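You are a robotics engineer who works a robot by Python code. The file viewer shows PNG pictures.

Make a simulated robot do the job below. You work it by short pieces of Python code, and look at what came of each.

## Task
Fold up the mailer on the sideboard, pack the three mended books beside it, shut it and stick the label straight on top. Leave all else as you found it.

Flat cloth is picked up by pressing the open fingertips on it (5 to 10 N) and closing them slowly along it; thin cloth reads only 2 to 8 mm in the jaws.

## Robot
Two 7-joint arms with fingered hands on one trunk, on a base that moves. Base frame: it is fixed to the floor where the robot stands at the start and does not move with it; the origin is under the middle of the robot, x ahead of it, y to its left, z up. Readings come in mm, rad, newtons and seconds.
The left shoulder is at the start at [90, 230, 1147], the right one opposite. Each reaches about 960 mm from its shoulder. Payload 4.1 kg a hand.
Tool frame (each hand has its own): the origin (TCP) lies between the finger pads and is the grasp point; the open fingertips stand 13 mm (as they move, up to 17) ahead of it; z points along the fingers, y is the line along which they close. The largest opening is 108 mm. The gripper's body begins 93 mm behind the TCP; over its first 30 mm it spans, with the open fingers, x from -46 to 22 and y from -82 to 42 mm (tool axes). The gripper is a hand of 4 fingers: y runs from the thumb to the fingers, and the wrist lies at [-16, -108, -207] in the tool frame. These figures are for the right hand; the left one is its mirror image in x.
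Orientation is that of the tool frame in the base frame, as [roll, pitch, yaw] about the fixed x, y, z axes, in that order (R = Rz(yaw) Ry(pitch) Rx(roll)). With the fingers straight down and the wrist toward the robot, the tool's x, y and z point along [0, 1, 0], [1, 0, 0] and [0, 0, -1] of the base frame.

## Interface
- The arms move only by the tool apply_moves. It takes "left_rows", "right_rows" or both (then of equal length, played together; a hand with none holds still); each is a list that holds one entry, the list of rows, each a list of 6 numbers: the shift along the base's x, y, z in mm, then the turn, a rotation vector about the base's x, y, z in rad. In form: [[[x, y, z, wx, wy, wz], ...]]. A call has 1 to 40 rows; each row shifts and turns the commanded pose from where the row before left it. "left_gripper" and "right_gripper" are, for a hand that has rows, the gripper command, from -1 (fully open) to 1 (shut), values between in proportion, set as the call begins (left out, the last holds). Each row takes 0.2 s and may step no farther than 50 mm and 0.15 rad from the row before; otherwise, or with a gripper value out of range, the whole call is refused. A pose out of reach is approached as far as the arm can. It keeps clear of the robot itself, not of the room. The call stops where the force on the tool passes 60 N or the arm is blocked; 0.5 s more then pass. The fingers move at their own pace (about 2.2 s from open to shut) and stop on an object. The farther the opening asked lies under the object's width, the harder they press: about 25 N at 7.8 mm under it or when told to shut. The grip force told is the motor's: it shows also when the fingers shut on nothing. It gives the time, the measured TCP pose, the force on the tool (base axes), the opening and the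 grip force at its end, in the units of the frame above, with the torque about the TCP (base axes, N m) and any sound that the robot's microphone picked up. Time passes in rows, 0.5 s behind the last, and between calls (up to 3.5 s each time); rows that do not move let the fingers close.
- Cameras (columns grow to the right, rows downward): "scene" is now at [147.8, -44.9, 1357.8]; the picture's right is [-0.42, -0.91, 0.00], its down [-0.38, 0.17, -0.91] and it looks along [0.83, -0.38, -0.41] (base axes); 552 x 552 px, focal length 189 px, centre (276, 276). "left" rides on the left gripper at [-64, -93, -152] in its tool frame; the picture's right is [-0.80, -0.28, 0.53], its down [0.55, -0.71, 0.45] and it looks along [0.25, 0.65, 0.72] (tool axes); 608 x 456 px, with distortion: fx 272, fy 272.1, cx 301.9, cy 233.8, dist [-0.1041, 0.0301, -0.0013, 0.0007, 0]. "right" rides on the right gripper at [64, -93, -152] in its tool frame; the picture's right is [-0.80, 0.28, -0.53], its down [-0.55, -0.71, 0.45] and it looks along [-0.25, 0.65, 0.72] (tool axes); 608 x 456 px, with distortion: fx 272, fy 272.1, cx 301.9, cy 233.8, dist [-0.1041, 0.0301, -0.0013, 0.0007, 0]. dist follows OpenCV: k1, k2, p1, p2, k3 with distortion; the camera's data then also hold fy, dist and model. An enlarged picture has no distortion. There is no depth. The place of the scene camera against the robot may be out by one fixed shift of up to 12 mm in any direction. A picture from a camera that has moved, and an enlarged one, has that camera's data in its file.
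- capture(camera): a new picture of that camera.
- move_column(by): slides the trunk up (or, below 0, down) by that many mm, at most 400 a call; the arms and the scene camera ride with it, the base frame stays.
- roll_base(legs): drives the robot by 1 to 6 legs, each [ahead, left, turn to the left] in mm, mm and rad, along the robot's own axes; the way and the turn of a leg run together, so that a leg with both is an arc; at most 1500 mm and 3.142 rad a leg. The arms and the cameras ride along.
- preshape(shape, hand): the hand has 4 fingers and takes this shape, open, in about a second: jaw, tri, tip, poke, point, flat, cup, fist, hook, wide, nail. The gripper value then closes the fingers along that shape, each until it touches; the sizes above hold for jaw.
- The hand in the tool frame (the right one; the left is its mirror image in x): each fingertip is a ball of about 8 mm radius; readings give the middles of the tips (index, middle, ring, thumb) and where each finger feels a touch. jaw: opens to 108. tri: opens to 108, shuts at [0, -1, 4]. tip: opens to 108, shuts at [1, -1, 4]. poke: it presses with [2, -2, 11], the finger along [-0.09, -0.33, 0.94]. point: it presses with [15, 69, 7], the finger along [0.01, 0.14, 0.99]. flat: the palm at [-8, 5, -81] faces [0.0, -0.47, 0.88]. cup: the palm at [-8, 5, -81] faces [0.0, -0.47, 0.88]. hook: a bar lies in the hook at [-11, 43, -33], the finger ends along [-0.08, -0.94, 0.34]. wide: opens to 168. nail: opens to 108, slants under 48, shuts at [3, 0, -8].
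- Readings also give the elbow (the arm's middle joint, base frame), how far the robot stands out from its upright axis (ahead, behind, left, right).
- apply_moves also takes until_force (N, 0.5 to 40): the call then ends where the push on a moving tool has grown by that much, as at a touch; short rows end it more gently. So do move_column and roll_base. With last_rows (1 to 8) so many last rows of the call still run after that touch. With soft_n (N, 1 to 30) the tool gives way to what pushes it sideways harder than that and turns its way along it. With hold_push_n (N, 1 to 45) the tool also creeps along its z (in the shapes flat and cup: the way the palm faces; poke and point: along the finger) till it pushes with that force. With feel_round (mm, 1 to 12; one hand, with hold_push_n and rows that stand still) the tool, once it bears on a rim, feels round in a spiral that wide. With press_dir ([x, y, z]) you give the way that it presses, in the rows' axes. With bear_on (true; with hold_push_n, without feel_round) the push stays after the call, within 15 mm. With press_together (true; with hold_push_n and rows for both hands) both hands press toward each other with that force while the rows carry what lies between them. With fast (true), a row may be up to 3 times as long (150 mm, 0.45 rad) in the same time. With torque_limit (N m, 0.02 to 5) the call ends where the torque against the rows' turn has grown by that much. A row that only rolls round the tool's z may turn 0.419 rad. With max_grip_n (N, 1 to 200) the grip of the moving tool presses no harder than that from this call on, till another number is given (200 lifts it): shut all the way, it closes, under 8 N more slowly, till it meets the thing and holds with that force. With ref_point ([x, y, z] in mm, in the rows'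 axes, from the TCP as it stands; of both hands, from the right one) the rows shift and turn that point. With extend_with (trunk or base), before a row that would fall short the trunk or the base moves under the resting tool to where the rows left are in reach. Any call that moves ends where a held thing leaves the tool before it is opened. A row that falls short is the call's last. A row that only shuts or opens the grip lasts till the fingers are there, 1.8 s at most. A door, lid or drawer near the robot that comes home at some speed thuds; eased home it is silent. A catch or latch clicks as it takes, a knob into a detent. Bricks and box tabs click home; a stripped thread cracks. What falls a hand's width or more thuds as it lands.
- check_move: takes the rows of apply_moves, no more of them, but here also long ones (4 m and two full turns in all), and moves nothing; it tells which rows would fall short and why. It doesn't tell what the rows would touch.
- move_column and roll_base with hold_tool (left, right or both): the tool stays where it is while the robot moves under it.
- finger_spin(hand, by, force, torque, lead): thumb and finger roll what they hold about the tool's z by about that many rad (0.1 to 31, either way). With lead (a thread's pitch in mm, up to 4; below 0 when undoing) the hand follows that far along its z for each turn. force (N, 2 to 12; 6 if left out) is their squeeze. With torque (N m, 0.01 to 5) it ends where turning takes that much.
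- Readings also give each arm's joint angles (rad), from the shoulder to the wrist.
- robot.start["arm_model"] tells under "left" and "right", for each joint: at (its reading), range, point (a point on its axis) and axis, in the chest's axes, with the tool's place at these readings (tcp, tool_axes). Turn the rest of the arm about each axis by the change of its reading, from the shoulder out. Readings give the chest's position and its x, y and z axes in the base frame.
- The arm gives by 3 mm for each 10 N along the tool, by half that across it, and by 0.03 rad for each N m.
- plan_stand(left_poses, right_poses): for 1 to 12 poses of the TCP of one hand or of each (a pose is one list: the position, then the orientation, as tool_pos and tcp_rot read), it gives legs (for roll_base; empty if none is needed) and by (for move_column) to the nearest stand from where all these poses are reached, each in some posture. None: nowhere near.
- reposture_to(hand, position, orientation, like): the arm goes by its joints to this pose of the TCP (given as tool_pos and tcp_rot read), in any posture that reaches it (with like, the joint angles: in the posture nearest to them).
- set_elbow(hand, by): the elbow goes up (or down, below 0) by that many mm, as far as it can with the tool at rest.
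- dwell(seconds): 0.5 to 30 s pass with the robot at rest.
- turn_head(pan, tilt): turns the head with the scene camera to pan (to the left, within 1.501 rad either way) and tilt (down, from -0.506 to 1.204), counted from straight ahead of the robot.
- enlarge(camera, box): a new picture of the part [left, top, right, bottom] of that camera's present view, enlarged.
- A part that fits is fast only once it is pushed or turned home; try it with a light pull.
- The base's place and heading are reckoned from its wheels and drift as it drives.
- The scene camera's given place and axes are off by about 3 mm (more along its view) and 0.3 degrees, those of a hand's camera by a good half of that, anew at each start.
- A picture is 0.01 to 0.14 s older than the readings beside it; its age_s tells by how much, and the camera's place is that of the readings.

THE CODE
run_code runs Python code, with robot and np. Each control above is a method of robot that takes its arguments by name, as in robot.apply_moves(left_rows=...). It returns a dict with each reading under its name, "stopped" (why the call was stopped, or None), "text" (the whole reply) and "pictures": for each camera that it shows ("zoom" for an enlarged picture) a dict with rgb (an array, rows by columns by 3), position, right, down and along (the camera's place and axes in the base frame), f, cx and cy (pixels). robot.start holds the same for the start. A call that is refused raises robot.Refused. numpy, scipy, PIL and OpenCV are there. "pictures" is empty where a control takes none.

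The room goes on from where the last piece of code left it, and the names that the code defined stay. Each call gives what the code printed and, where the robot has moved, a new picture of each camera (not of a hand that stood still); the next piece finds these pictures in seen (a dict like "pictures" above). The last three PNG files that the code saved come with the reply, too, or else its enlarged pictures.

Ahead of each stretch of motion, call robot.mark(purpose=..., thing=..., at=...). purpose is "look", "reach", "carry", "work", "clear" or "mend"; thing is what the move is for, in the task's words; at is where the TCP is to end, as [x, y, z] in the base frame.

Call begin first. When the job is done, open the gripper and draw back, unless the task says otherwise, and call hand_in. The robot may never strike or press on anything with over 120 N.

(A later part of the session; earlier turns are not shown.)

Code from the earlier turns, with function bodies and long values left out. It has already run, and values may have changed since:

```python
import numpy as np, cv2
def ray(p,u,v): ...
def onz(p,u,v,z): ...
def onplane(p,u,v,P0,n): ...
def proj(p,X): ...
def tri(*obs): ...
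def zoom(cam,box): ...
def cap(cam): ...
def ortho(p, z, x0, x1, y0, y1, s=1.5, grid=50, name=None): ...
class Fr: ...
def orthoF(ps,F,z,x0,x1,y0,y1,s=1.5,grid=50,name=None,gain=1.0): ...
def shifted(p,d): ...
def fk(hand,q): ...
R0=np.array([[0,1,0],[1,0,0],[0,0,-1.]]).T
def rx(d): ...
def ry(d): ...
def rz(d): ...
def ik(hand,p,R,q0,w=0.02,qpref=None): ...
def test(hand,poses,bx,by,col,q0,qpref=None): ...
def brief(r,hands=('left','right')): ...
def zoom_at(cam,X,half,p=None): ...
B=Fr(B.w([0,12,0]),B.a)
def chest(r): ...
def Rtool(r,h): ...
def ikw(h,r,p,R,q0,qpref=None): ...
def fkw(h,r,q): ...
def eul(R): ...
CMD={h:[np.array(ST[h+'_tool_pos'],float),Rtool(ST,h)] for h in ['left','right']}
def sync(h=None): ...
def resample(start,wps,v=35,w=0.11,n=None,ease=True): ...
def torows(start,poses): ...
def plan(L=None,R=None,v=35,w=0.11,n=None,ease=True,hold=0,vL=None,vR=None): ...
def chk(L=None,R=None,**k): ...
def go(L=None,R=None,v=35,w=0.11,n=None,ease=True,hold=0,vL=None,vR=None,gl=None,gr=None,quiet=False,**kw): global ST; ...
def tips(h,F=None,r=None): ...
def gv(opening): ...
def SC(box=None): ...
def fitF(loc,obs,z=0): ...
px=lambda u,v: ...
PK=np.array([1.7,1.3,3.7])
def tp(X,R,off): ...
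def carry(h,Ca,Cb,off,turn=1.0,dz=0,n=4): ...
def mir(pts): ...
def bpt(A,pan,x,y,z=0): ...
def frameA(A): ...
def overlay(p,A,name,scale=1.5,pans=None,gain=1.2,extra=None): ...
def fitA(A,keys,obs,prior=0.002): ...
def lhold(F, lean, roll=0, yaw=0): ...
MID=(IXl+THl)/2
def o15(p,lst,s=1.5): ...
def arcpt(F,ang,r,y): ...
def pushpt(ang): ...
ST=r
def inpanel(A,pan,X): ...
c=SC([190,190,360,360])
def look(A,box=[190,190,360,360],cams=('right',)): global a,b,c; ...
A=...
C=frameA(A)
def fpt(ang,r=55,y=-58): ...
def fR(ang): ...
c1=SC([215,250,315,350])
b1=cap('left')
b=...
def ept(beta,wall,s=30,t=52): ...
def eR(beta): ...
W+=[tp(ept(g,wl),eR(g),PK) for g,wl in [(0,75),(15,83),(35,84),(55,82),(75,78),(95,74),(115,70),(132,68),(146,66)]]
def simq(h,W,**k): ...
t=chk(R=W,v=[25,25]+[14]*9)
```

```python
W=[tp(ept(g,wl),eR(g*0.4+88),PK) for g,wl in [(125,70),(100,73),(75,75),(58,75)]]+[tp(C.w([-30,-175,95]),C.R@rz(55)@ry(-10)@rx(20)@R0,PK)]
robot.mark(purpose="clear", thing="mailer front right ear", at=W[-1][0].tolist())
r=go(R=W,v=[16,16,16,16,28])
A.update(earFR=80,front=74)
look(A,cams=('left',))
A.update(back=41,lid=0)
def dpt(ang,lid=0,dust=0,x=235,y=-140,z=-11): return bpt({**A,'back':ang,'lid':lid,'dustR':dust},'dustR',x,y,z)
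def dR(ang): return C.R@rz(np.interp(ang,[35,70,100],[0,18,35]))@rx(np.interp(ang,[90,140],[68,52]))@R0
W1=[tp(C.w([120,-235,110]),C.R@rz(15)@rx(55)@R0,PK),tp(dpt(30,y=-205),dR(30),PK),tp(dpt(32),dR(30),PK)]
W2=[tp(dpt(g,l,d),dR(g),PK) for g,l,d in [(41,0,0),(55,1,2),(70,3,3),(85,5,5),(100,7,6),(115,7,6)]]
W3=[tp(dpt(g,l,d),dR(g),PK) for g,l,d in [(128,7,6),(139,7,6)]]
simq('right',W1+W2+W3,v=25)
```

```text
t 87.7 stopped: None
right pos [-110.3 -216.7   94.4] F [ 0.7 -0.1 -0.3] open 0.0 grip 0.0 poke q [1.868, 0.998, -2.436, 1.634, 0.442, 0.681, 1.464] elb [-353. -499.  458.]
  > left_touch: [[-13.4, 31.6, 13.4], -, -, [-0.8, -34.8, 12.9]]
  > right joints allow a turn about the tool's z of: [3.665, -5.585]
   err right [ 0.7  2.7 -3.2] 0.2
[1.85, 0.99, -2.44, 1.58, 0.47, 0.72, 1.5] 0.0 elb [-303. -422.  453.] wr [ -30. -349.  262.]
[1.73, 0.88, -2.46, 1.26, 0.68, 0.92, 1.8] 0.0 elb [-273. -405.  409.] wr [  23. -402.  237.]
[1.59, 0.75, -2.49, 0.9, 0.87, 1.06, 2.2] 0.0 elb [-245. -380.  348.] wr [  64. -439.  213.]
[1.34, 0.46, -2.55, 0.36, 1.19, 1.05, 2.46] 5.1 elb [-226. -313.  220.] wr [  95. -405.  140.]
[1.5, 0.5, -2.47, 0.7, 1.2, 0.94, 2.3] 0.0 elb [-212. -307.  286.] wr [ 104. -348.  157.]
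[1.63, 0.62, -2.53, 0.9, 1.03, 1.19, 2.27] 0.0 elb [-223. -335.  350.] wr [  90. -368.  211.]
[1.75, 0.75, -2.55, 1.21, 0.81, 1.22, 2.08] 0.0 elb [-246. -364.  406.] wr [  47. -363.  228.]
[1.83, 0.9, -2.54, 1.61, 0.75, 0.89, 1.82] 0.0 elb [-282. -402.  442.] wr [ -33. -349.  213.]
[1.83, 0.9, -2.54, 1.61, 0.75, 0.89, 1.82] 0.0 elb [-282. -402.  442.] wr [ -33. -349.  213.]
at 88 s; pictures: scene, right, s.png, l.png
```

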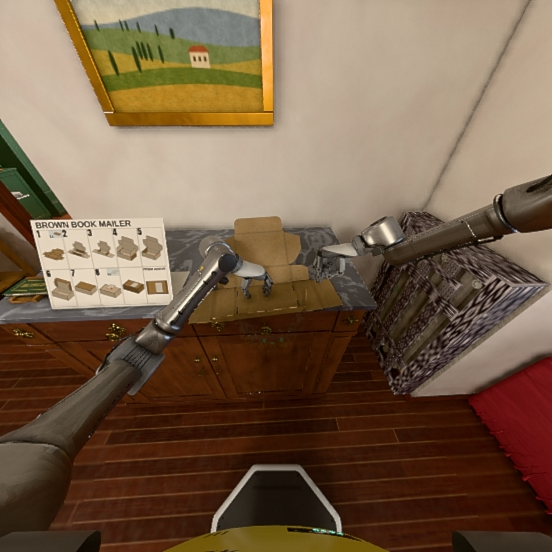

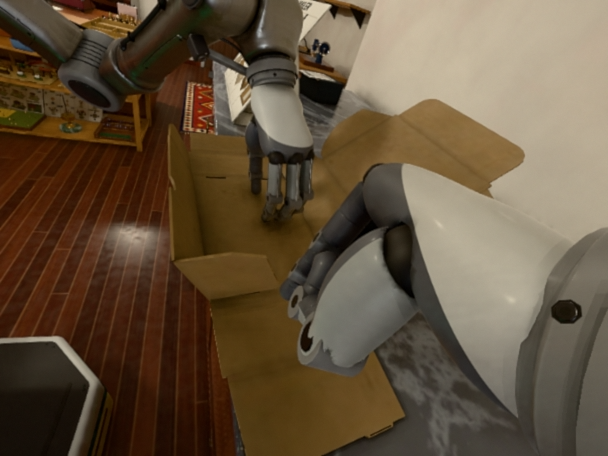

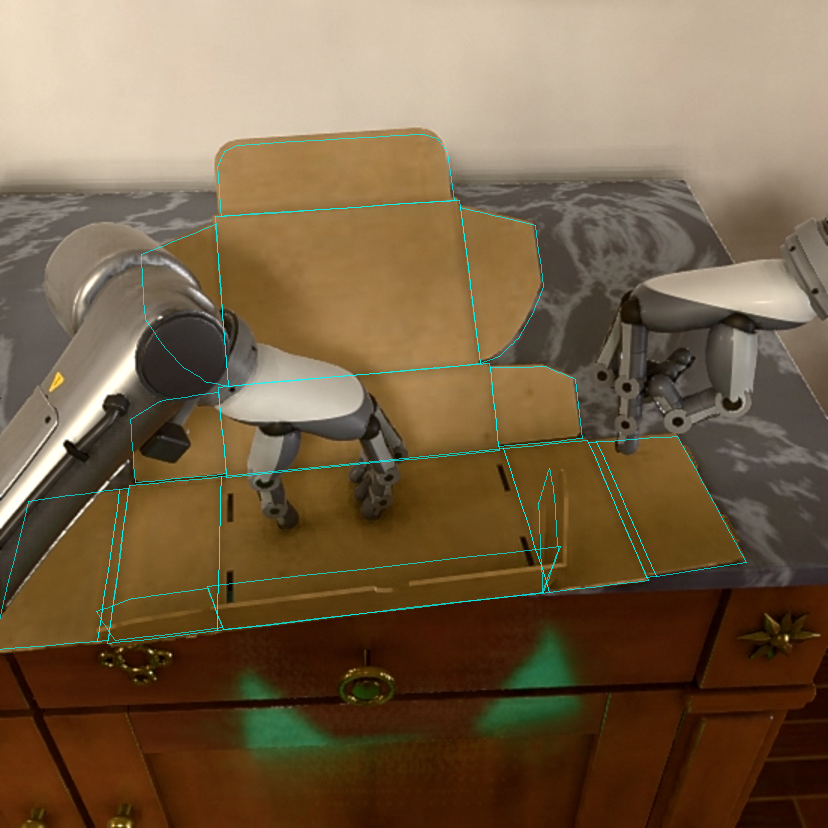

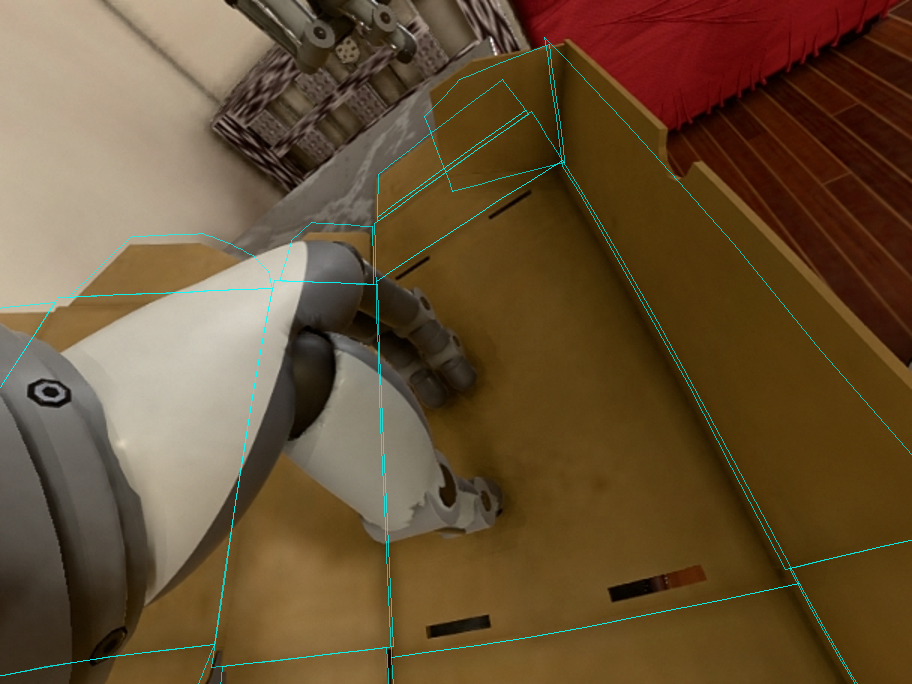

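```python
A.update(front=66.5,earFR=73)
W1=[tp(C.w([110,-230,105]),C.R@rz(10)@rx(55)@R0,PK),tp(dpt(31,x=203,y=-200),C.R@rz(-5)@rx(66)@R0,PK),tp(dpt(33,x=203,y=-138),C.R@rz(-3)@rx(68)@R0,PK)]
W2=[tp(dpt(g,l,d,x=x),dR(g),PK) for g,l,d,x in [(42,0,0,205),(55,1,2,212),(70,3,3,222),(85,5,5,232),(100,7,6,235),(115,7,6,235)]]
simq('right',W1+W2+W3,v=25)
sync('left');pl,Rl=CMD['left'];RL=lhold(C,20)
WL=[(pl+[0,0,14],Rl),tp(C.w([0,200,32]),RL,MID),tp(C.w([-6,229,24]),RL,MID),tp(C.w([-6,229,14]),RL,MID)]
simq('left',WL,v=[10,35,25,8])
t=chk(L=WL,R=W1,vL=[10,35,25,8],vR=[35,25,18])
if 'every row is in reach' in t:
    robot.mark(purpose="reach", thing="mailer back wall", at=W1[-1][0].tolist())
    r=go(L=WL,R=W1,vL=[10,35,25,8],vR=[35,25,18],gl=gv(50))
    if not r['stopped']:
        robot.mark(purpose="work", thing="mailer left flap", at=WL[-1][0].tolist())
        r=go(L=[tp(C.w([-6,229,10.5]),RL,MID)],v=3,ease=False,hold=5,hold_push_n=24,press_dir=[0,0,-1],bear_on=True)
    print(tips('left',C));look(A,cams=('right',))
```

```text
[1.85, 0.99, -2.44, 1.59, 0.47, 0.71, 1.49] 0.0 elb [-304. -423.  453.] wr [ -32. -348.  262.]
[1.74, 0.93, -2.44, 1.36, 0.69, 0.82, 1.76] 0.0 elb [-283. -416.  416.] wr [   6. -396.  235.]
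[1.66, 0.85, -2.45, 1.16, 0.88, 0.86, 2.08] 0.0 elb [-264. -403.  381.] wr [  33. -428.  212.]
[1.45, 0.68, -2.27, 0.94, 1.15, 0.74, 2.11] 0.0 elb [-238. -367.  294.] wr [  62. -391.  128.]
[1.49, 0.6, -2.32, 0.88, 1.08, 0.87, 2.21] 0.0 elb [-224. -340.  299.] wr [  84. -351.  146.]
[1.61, 0.67, -2.42, 0.93, 0.88, 1.2, 2.28] 0.0 elb [-230. -352.  347.] wr [  84. -370.  211.]
[1.75, 0.84, -2.45, 1.33, 0.69, 1.09, 2.06] 0.0 elb [-263. -390.  413.] wr [  23. -360.  229.]
[1.78, 0.94, -2.45, 1.59, 0.65, 0.85, 1.89] 0.0 elb [-289. -417.  429.] wr [ -33. -349.  213.]
[0.75, 0.41, -0.44, 1.79, 1.03, -1.54, -0.33] 0.0 elb [-221.  345.   65.] wr [  8. 144. 224.]
[0.76, 0.41, -0.43, 1.8, 1.04, -1.56, -0.32] 0.0 elb [-218.  346.   69.] wr [  7. 146. 233.]
[0.7, 0.47, -0.4, 1.89, 1.04, -1.55, -0.35] 0.0 elb [-232.  374.   61.] wr [ -9. 179. 234.]
[0.64, 0.53, -0.36, 1.97, 1.03, -1.54, -0.39] 0.0 elb [-248.  402.   55.] wr [-25. 212. 234.]
[0.58, 0.58, -0.32, 2.04, 1.03, -1.52, -0.44] 0.0 elb [-266.  429.   51.] wr [-41. 245. 233.]
[0.51, 0.63, -0.26, 2.09, 1.04, -1.49, -0.5] 0.0 elb [-287.  454.   47.] wr [-57. 279. 232.]
[0.44, 0.68, -0.2, 2.14, 1.05, -1.46, -0.56] 0.0 elb [-308.  477.   45.] wr [-71. 311. 230.]
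[0.4, 0.71, -0.16, 2.14, 1.09, -1.45, -0.6] 0.0 elb [-323.  491.   45.] wr [-76. 334. 224.]
[0.38, 0.71, -0.16, 2.14, 1.08, -1.43, -0.62] 0.0 elb [-329.  493.   42.] wr [-77. 338. 216.]
[0.37, 0.7, -0.16, 2.14, 1.08, -1.43, -0.63] 0.0 elb [-331.  493.   40.] wr [-77. 338. 212.]
[0.37, 0.7, -0.16, 2.14, 1.08, -1.43, -0.63] 0.0 elb [-331.  493.   40.] wr [-77. 338. 212.]
18 rows; every row is in reach
left fingertips at the last pose, as now bent (base frame): [[535.0, -123.0, 1015.0], [548.0, -113.0, 1022.0], [560.0, -104.0, 1031.0], [507.0, -67.0, 1017.0]]
right fingertips at the last pose, as now bent (base frame): [[855.0, -340.0, 1072.0], [873.0, -392.0, 1080.0], [874.0, -406.0, 1068.0], [869.0, -380.0, 1093.0]]
t 92.5 stopped: None
left pos [-140.6  188.3   12.3] F [-1.4  3.1 13.2] open 50.7 grip 0.0 jaw q [0.349, 0.71, -0.162, 2.147, 1.08, -1.403, -0.634] elb [-506.  409.   40.]
right pos [ 101.5 -153.9   57.7] F [0.7 0.5 0.8] open 0.0 grip 0.0 poke q [1.344, 0.674, -1.925, 0.977, 0.867, 0.562, 2.164] elb [-299. -438.  264.]
  > left_touch: [[-11.8, 33.7, 11.7], -, -, [0.2, -37.9, 12.6]]
  > left joints allow a turn about the tool's z of: [4.014, -1.92]
  > right joints allow a turn about the tool's z of: [0.524, -0.349]
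   err left [-1.1  0.9 -5.9] 0.7
   err right [ 3.9  2.  -1.3] 0.2
t 94.3 stopped: None
left pos [-140.7  188.4   12.4] F [-1.8  7.9 23. ] open 49.0 grip 0.0 jaw q [0.346, 0.709, -0.157, 2.142, 1.087, -1.393, -0.641] elb [-505.  410.   38.]
  > left_touch: [[-13.0, 32.6, 12.5], -, -, [1.1, -37.5, 12.3]]
  > left joints allow a turn about the tool's z of: [4.014, -1.92]
   err left [-1.1  1.  -2.3] 1.3
[[ -5.9 197.    7.1]
 [ 10.4 200.4  14.6]
 [ 24.7 203.   24.4]
 [ -7.6 263.8   7.4]]
at 94 s; pictures: scene, right, left, s.png, r.png
```

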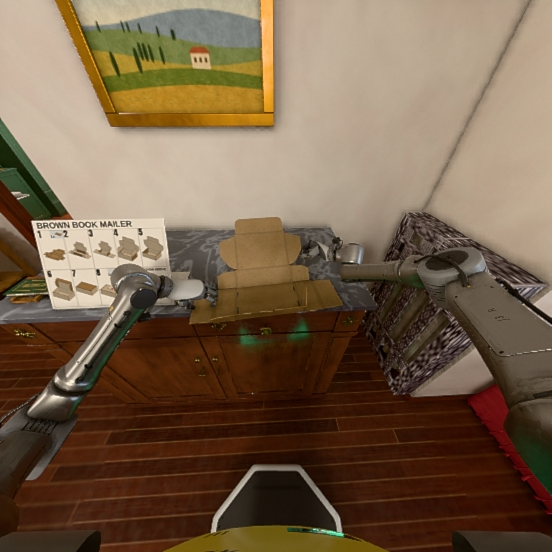

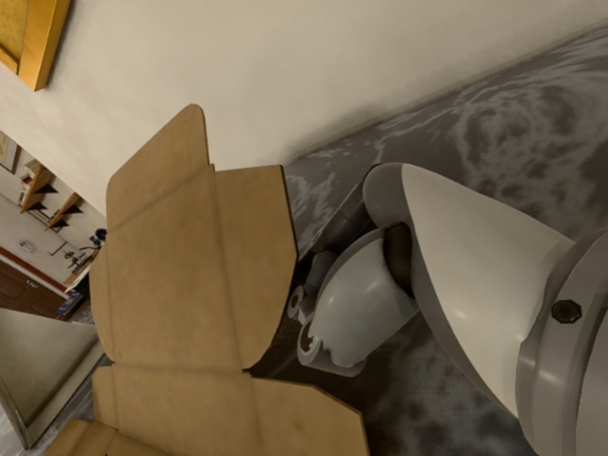

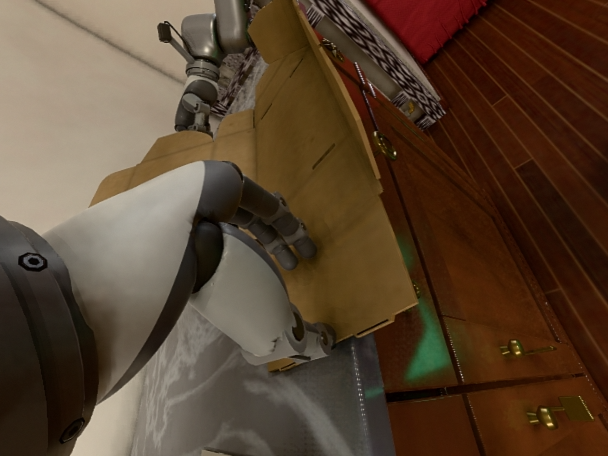

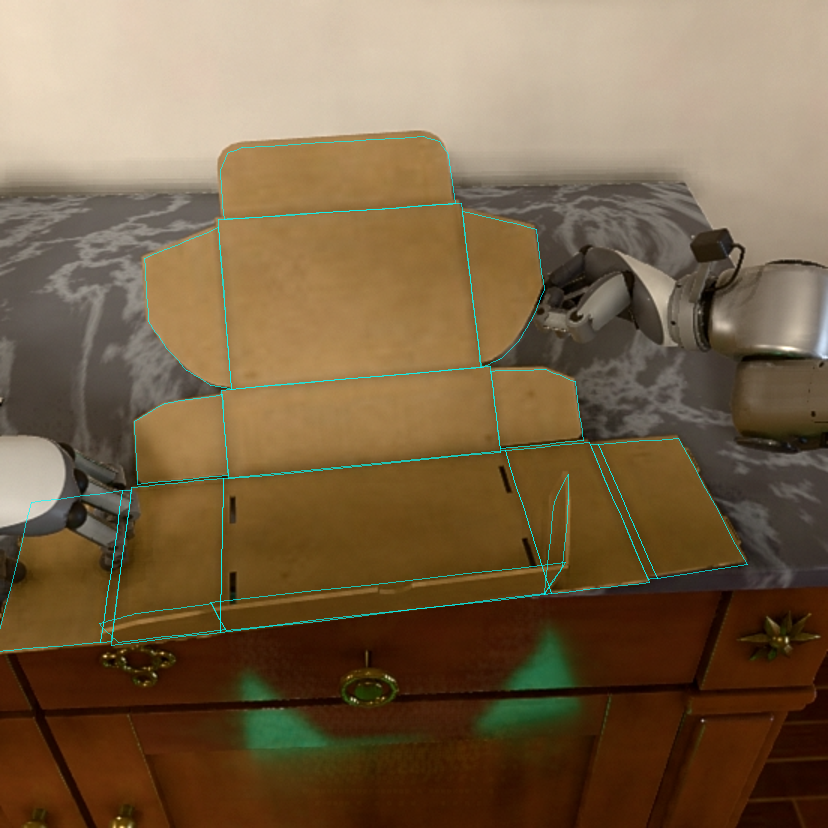

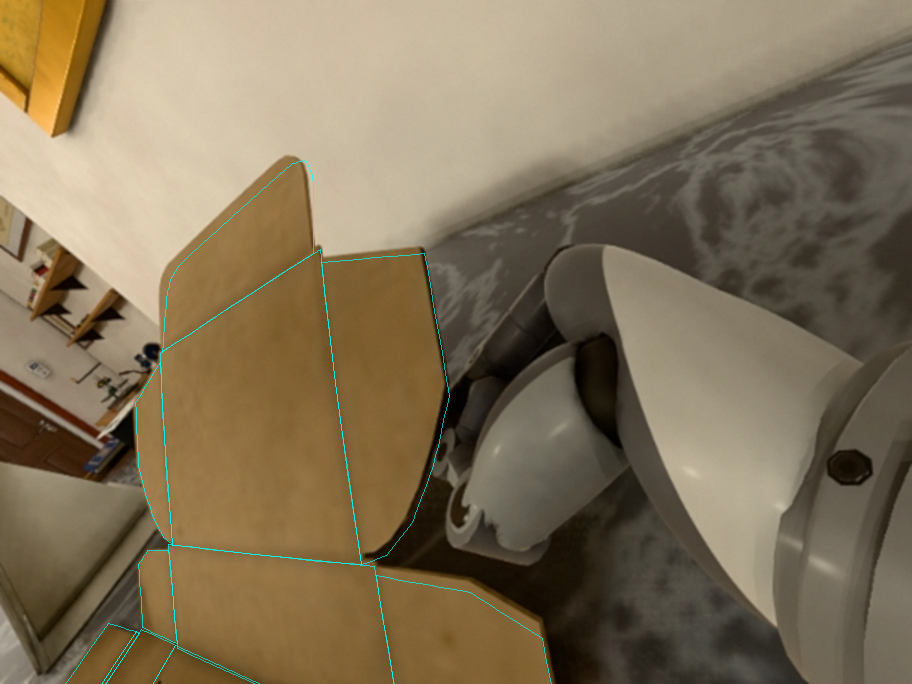

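```python
def syncF(h):
    R=Rtool(ST,h);F=R.T@np.array(ST[h+'_contact_force'])
    CMD[h]=[np.array(ST[h+'_tool_pos'])-R@(F*[.15,.15,.3]),R]
robot.mark(purpose="work", thing="mailer back wall", at=W3[-1][0].tolist())
sync('right')
r=go(R=W2,v=17,hold=1);brief(r,['left'])
look({**A,'back':115,'lid':7,'dustR':6},cams=('right','left'))
```

```text
t 98.7 stopped: None
right pos [ -77.1 -184.3  140.6] F [ 0.3  0.8 -0.5] open 0.0 grip 0.1 poke q [1.588, 0.923, -2.135, 1.274, 0.391, 1.03, 2.248] elb [-325. -496.  372.]
  > left_touch: [[-13.1, 35.8, 13.3], -, -, [-0.8, -37.7, 12.3]]
  > right_touch: [[4.8, -3.4, 8.4], -, -, -]
  > right joints allow a turn about the tool's z of: [0.698, -1.047]
   err right [ 2.4 -2.5  0.4] 0.0
t 98.7 stopped: None
left pos [-140.1  184.7   13.4] F [-0.5  0.7 22.9] open 50.3 grip 0.1 jaw q [0.342, 0.707, -0.159, 2.142, 1.089, -1.388, -0.646] elb [-508.  409.   42.]
  > left_touch: [[-13.1, 35.8, 13.3], -, -, [-0.8, -37.7, 12.3]]
  > right_touch: [[4.8, -3.4, 8.4], -, -, -]
  > right joints allow a turn about the tool's z of: [0.698, -1.047]
at 99 s; pictures: scene, right, s.png, r.png, l.png
```

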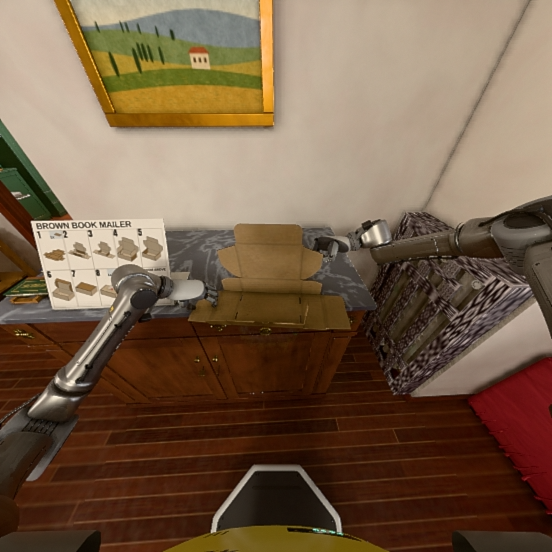

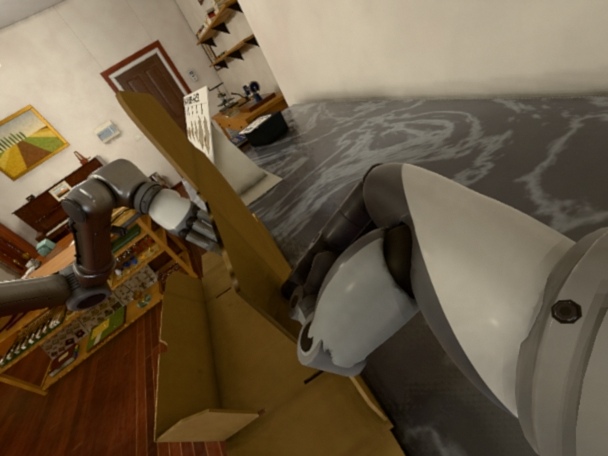

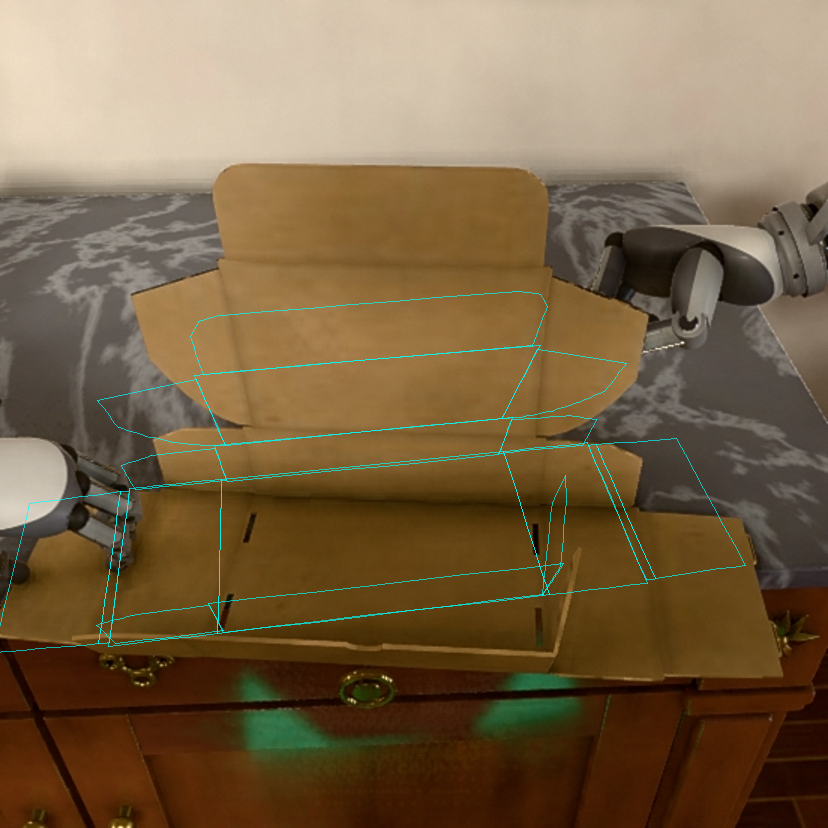

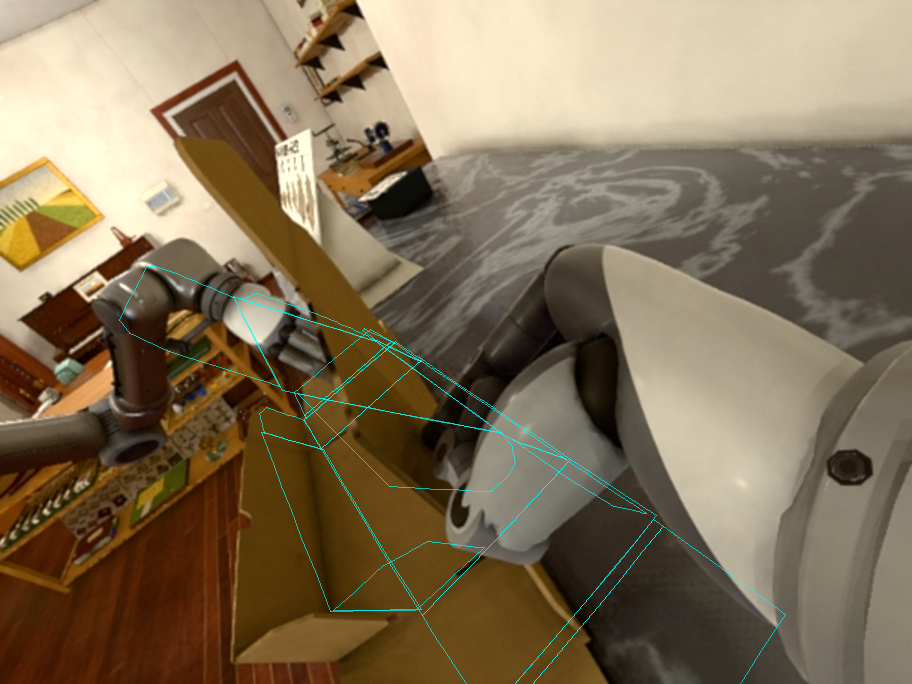

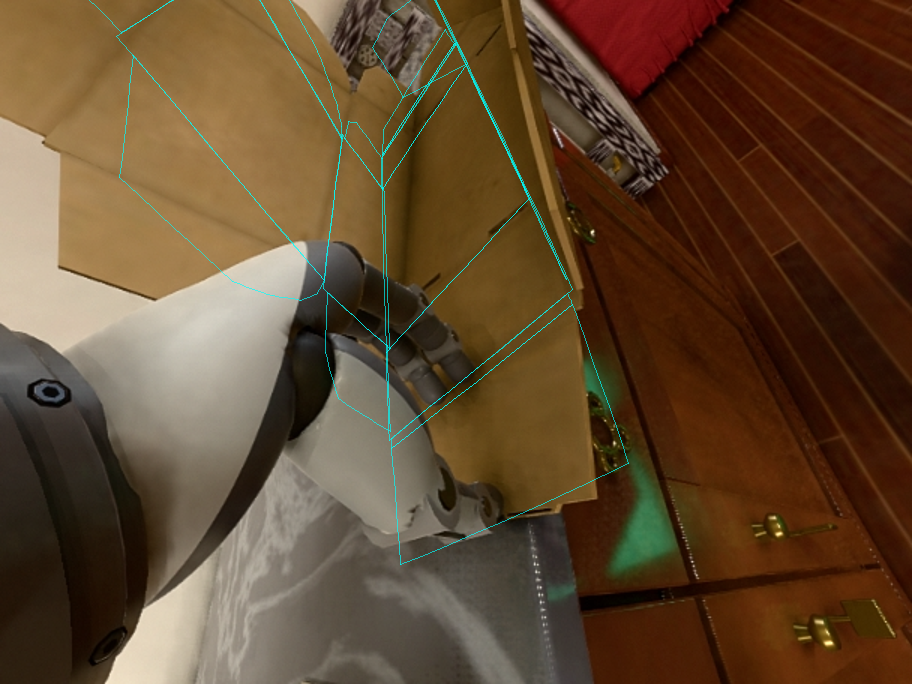

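```python
A=fitA({**A,'back':93,'yaw':-4,'x':-148,'tuck':0},['x','y','yaw','back','lid','dustR','tuck'],o15(c,[(249,528,'base',(40.5,109.4)),(229,610,'base',(-40.5,109.4)),(535,540,'base',(40.5,-109.4)),(538,626,'base',(-40.5,-109.4)),(742,518,'inR',(71,-267)),(780,677,'inR',(-71,-267)),(538,437,'lid',(151,-105)),(243,426,'lid',(151,105)),(132,294,'dustL',(269,168)),(647,312,'dustR',(269,-168)),(218,260,'lid',(298,105)),(552,268,'lid',(298,-105)),(243,164,'tuck',(365,80)),(516,168,'tuck',(365,-80)),(642,457,'earBR',(131,-185)),(153,439,'earBL',(131,185))])+o15(b,[(59,266,'dustL',(269,168)),(43,145,'lid',(298,105)),(597,499,'inL',(-71,267))]))
C=frameA(A);print(tips('left',C),tips('right',C),inpanel(A,'dustR',B.w(tips('right')))[0])
print('edge',[C.l(B.w([-157-0.022*y,y,0])) for y in (-300,-50,200)])
def lpt(ang,lid,x,y,z=-11): return bpt({**A,'back':ang,'lid':lid,'tuck':2},'lid' if x<298 else 'tuck',x,y,z)
def lR(yaw,tilt): return C.R@rz(yaw)@rx(tilt)@R0
W4=[tp(lpt(A['back'],A['lid'],240,-128),lR(58,58),PK),tp(lpt(A['back'],A['lid']+2,285,-70),lR(60,52),PK),tp(lpt(A['back']+3,A['lid']+3,335,50),lR(58,45),PK)]
W5=[tp(lpt(g,9,335,55),lR(yw,tl),PK) for g,yw,tl in [(105,58,42),(115,58,35),(125,60,28),(135,62,20)]]
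simq('right',W4+W5,v=22)
t=chk(R=W4+W5,v=22)
```

```text
{'x': -145.6, 'y': -47.3, 'yaw': -4.2, 'back': 89.5, 'lid': 3.8, 'dustR': 1.8, 'tuck': -1.5} res [1.2 2.8 1.5 0.4 4.9 1.2 3.5 6.5 1.9 0.5 2.6 1.2 2.7 2.7 3.7 2.1 0.9 1.1 1.1]
[[ -5.4 197.1   9.5]
 [ 10.  205.8  15.7]
 [ 23.5 211.1  25.4]
 [-19.8 264.8   8.9]] [[  75.2 -129.5  140.5]
 [ 111.2 -168.3  158.4]
 [ 119.7 -181.5  147.4]
 [ 101.5 -157.8  168.7]] [ 219.  -129.4   -3.7]
edge [array([  13.7, -252.4,    0. ]), array([-10.1,  -3.4,   0. ]), array([-33.9, 245.5,   0. ])]
[1.59, 0.88, -2.15, 1.19, 0.38, 1.12, 2.26] 0.0 elb [-141. -447.  371.] wr [ 150. -333.  237.]
[1.67, 0.77, -2.18, 1.03, 0.33, 1.28, 2.28] 0.0 elb [-126. -403.  386.] wr [ 179. -290.  288.]
[1.77, 0.74, -2.17, 1.1, 0.3, 1.17, 2.33] 0.0 elb [-127. -381.  421.] wr [ 166. -231.  335.]
[1.85, 0.7, -2.15, 1.17, 0.3, 1.04, 2.38] 0.0 elb [-128. -356.  447.] wr [ 146. -171.  368.]
[1.93, 0.69, -2.13, 1.3, 0.28, 0.89, 2.42] 0.0 elb [-136. -343.  474.] wr [ 112. -126.  390.]
[1.99, 0.78, -2.12, 1.6, 0.21, 0.64, 2.41] 0.0 elb [-153. -370.  499.] wr [  40. -116.  386.]
[2.06, 0.8, -2.15, 1.84, 0.09, 0.38, 2.41] 0.0 elb [-168. -373.  524.] wr [-34. -99. 377.]
[2.12, 0.76, -2.2, 2.0, 0.0, 0.17, 2.4] 0.0 elb [-173. -356.  541.] wr [-93. -83. 358.]
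[2.12, 0.76, -2.2, 2.0, 0.0, 0.17, 2.4] 0.0 elb [-173. -356.  541.] wr [-93. -83. 358.]
22 rows; every row is in reach
right fingertips at the last pose, as now bent (base frame): [[460.0, -298.0, 1180.0], [488.0, -309.0, 1227.0], [505.0, -318.0, 1229.0], [471.0, -304.0, 1226.0]]
at 99 s; pictures: scene
```

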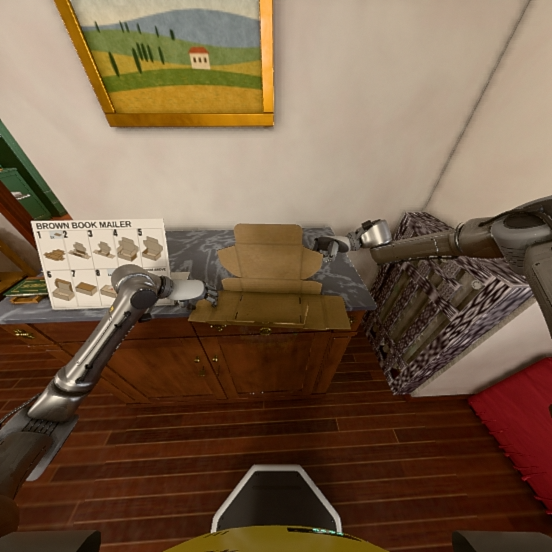

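```python
sync('right')
robot.mark(purpose="work", thing="mailer back wall", at=W5[-1][0].tolist())
r=go(R=W4+W5[:2],v=22,hold=1);brief(r,['left'])
look({**A,'back':115,'lid':9,'tuck':2},box=[185,205,365,385],cams=('right','left'))
```

```text
t 103.1 stopped: None
right pos [-193.     5.2  226.6] F [ 0.1 -0.8 -0.2] open 0.0 grip 0.0 poke q [2.028, 0.812, -2.122, 1.74, 0.143, 0.51, 2.429] elb [-337. -414.  514.]
  > left_touch: [[-13.2, 35.3, 13.3], -, -, [0.4, -38.9, 12.0]]
  > right_touch: [[3.4, 1.2, 10.2], -, -, -]
  > right joints allow a turn about the tool's z of: [0.698, -1.92]
   err right [-3.1 -3.   1.6] 0.2
t 103.1 stopped: None
left pos [-140.   184.2   13.4] F [-0.9 -3.6 24.6] open 50.2 grip 0.0 jaw q [0.346, 0.705, -0.159, 2.138, 1.093, -1.386, -0.646] elb [-508.  410.   39.]
  > left_touch: [[-13.2, 35.3, 13.3], -, -, [0.4, -38.9, 12.0]]
  > right_touch: [[3.4, 1.2, 10.2], -, -, -]
  > right joints allow a turn about the tool's z of: [0.698, -1.92]
at 103 s; pictures: scene, right, s.png, r.png, l.png
```

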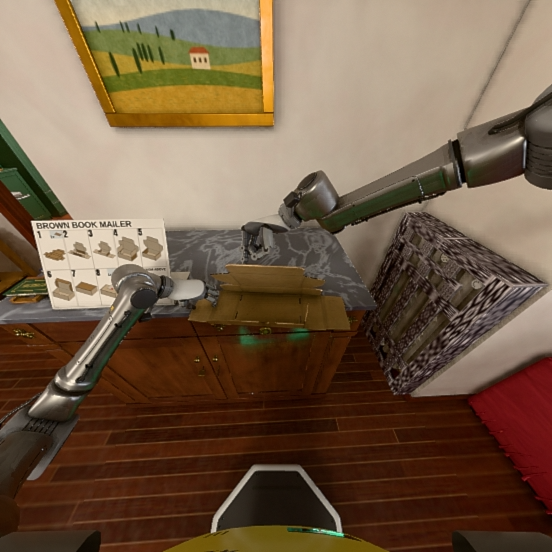

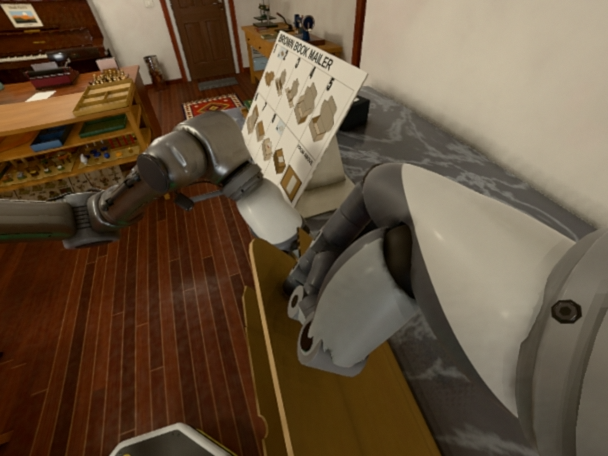

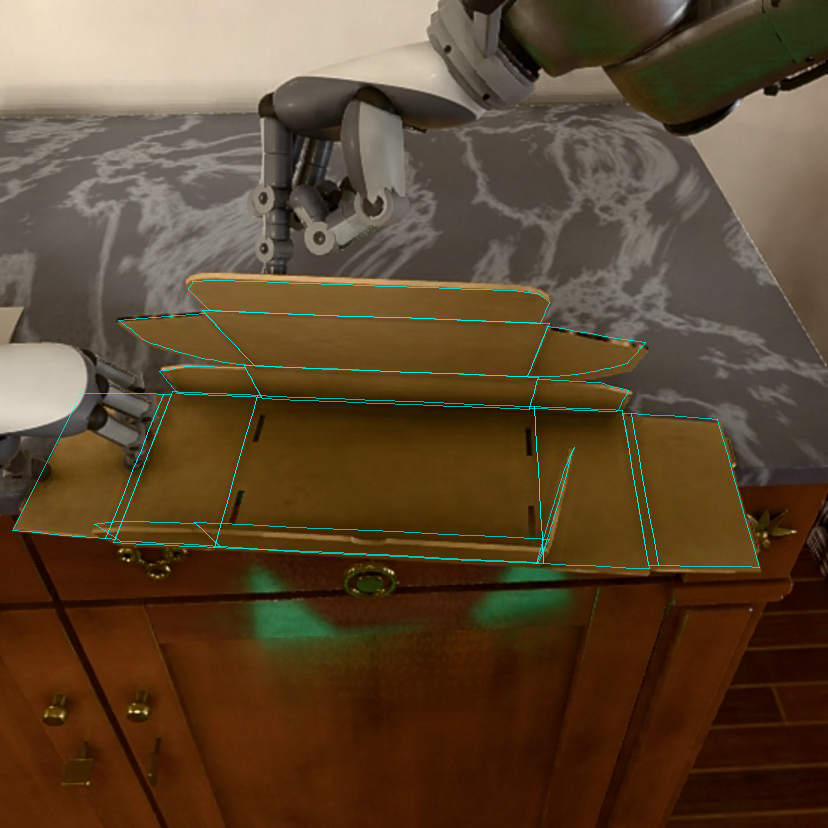

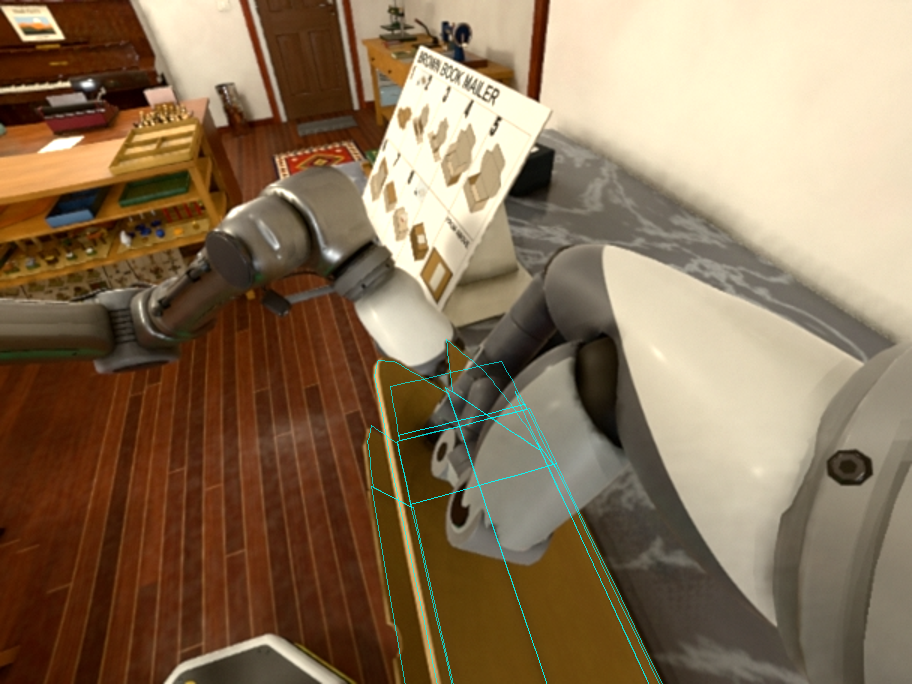

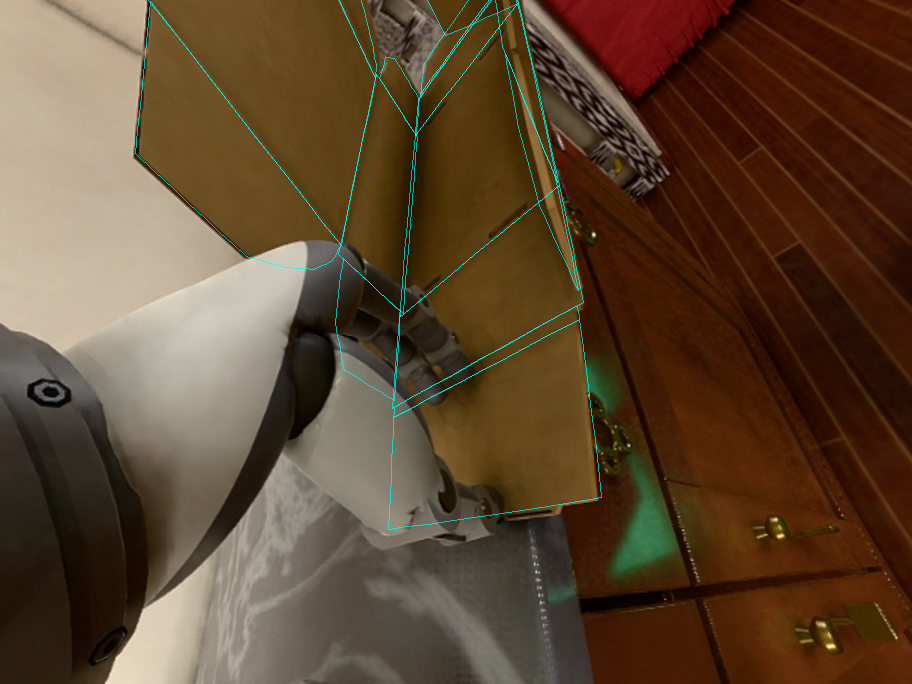

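```python
W5=[tp(lpt(g,9,333,55),lR(yw,tl),PK) for g,yw,tl in [(124,60,28),(133,62,22),(141,62,18)]]
r=go(R=W5,v=14,hold=6);brief(r,['left'])
c1=SC([185,215,365,395]);b1=cap('left');A2={**A,'back':140,'lid':9,'tuck':2}
overlay(c1,A2,'s.png');overlay(b1,A2,'l.png')
```

```text
t 107.4 stopped: None
right pos [-275.5   16.4  145.6] F [0.1 0.4 1.2] open 0.0 grip 0.1 poke q [2.112, 0.745, -2.213, 2.072, -0.031, 0.056, 2.412] elb [-339. -385.  538.]
  > left_touch: [[-12.5, 33.0, 13.8], -, -, [-0.9, -35.7, 12.1]]
  > right_touch: [[5.3, 7.9, 12.6], -, -, -]
  > right joints allow a turn about the tool's z of: [1.047, -6.283]
   err right [-1.7  1.6 -0.8] 0.3
t 107.4 stopped: None
left pos [-140.7  186.1   13. ] F [-0.1  1.  24.1] open 47.6 grip 0.0 jaw q [0.346, 0.707, -0.159, 2.14, 1.091, -1.388, -0.646] elb [-508.  408.   39.]
  > left_touch: [[-12.5, 33.0, 13.8], -, -, [-0.9, -35.7, 12.1]]
  > right_touch: [[5.3, 7.9, 12.6], -, -, -]
  > right joints allow a turn about the tool's z of: [1.047, -6.283]
at 107 s; pictures: scene, right, s.png, l.png
```

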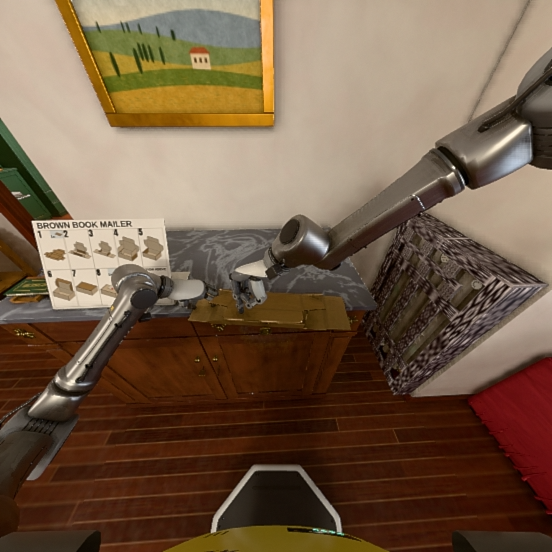

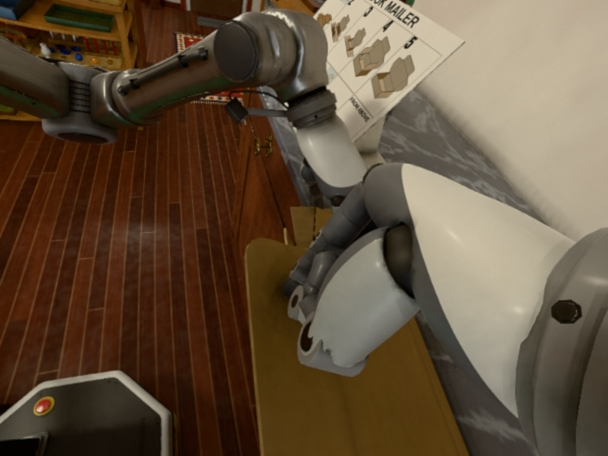

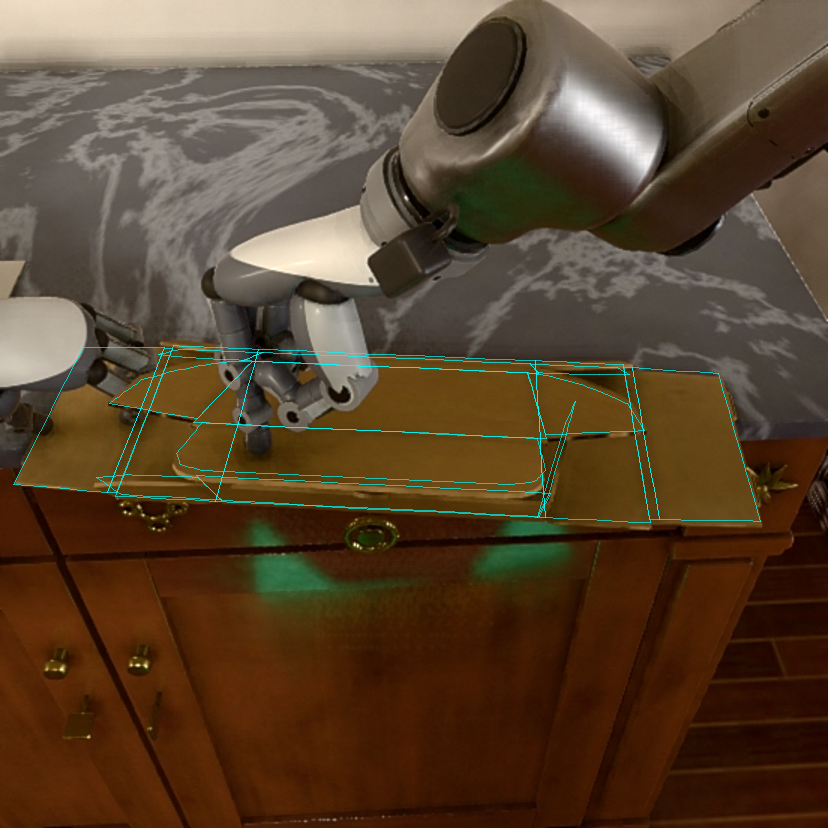

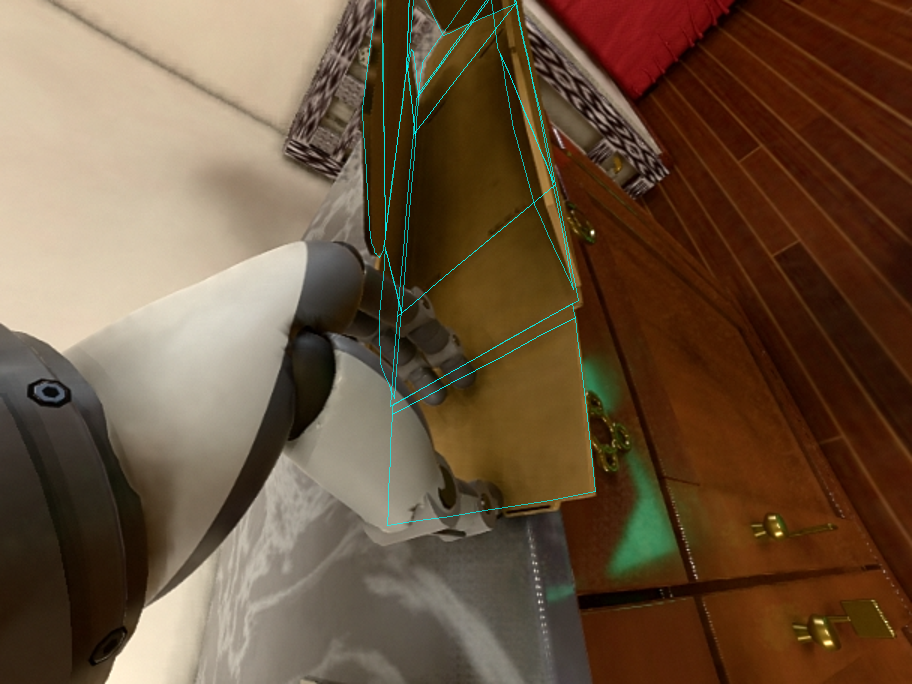

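```python
W6=[tp(lpt(g,l,x,y),lR(yw,tl),PK) for g,l,x,y,yw,tl in [(128,8,333,50,60,24),(115,7,330,40,58,33),(102,6,320,10,58,42),(90,5,285,-50,58,50),(80,4,245,-110,52,56),(70,3,215,-140,38,60),(58,2,203,-150,28,60)]]
simq('right',W6,v=24)
t=chk(R=W6,v=24)
if 'every row is in reach' in t:
    robot.mark(purpose="clear", thing="mailer back wall", at=W6[-1][0].tolist())
    r=go(R=W6,v=24);brief(r,['left'])
    A.update(back=68,lid=3,tuck=0);look(A,box=[185,190,365,370],cams=('right','left'))
```

```text
[2.11, 0.76, -2.21, 2.03, -0.02, 0.12, 2.41] 0.0 elb [-172. -354.  536.] wr [-103.  -83.  345.]
[2.08, 0.82, -2.17, 1.85, 0.08, 0.38, 2.4] 0.0 elb [-174. -375.  529.] wr [ -35. -105.  380.]
[1.98, 0.82, -2.15, 1.59, 0.18, 0.67, 2.38] 0.0 elb [-160. -384.  499.] wr [  48. -142.  385.]
[1.86, 0.79, -2.15, 1.33, 0.26, 0.94, 2.34] 0.0 elb [-141. -386.  456.] wr [ 120. -193.  359.]
[1.73, 0.76, -2.17, 1.09, 0.32, 1.15, 2.31] 0.0 elb [-128. -390.  407.] wr [ 169. -253.  314.]
[1.6, 0.78, -2.18, 0.98, 0.39, 1.2, 2.3] 0.0 elb [-127. -411.  363.] wr [ 183. -319.  258.]
[1.5, 0.9, -2.1, 1.16, 0.51, 0.89, 2.26] 0.0 elb [-147. -461.  340.] wr [ 149. -367.  199.]
[1.48, 0.91, -2.08, 1.19, 0.53, 0.82, 2.25] 0.0 elb [-150. -467.  337.] wr [ 144. -370.  191.]
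20 rows; every row is in reach
right fingertips at the last pose, as now bent (base frame): [[771.0, -427.0, 1115.0], [802.0, -472.0, 1133.0], [809.0, -486.0, 1122.0], [793.0, -460.0, 1143.0]]
t 112.4 stopped: None
right pos [  -7.2 -208.8  103.2] F [-0.1 -0.7  0.3] open 0.0 grip 0.0 poke q [1.489, 0.92, -2.08, 1.215, 0.534, 0.803, 2.244] elb [-326. -501.  339.]
  > left_touch: [[-13.2, 32.8, 12.3], -, -, -]
  > right joints allow a turn about the tool's z of: [0.698, -0.698]
   err right [-1.1  3.3  1.3] 0.3
t 112.4 stopped: None
left pos [-141.   186.4   13.3] F [-2.6  3.1 25.6] open 48.3 grip 0.2 jaw q [0.342, 0.707, -0.159, 2.142, 1.089, -1.389, -0.644] elb [-508.  407.   39.]
  > left_touch: [[-13.2, 32.8, 12.3], -, -, -]
  > right joints allow a turn about the tool's z of: [0.698, -0.698]
at 112 s; pictures: scene, right, s.png, r.png, l.png
```

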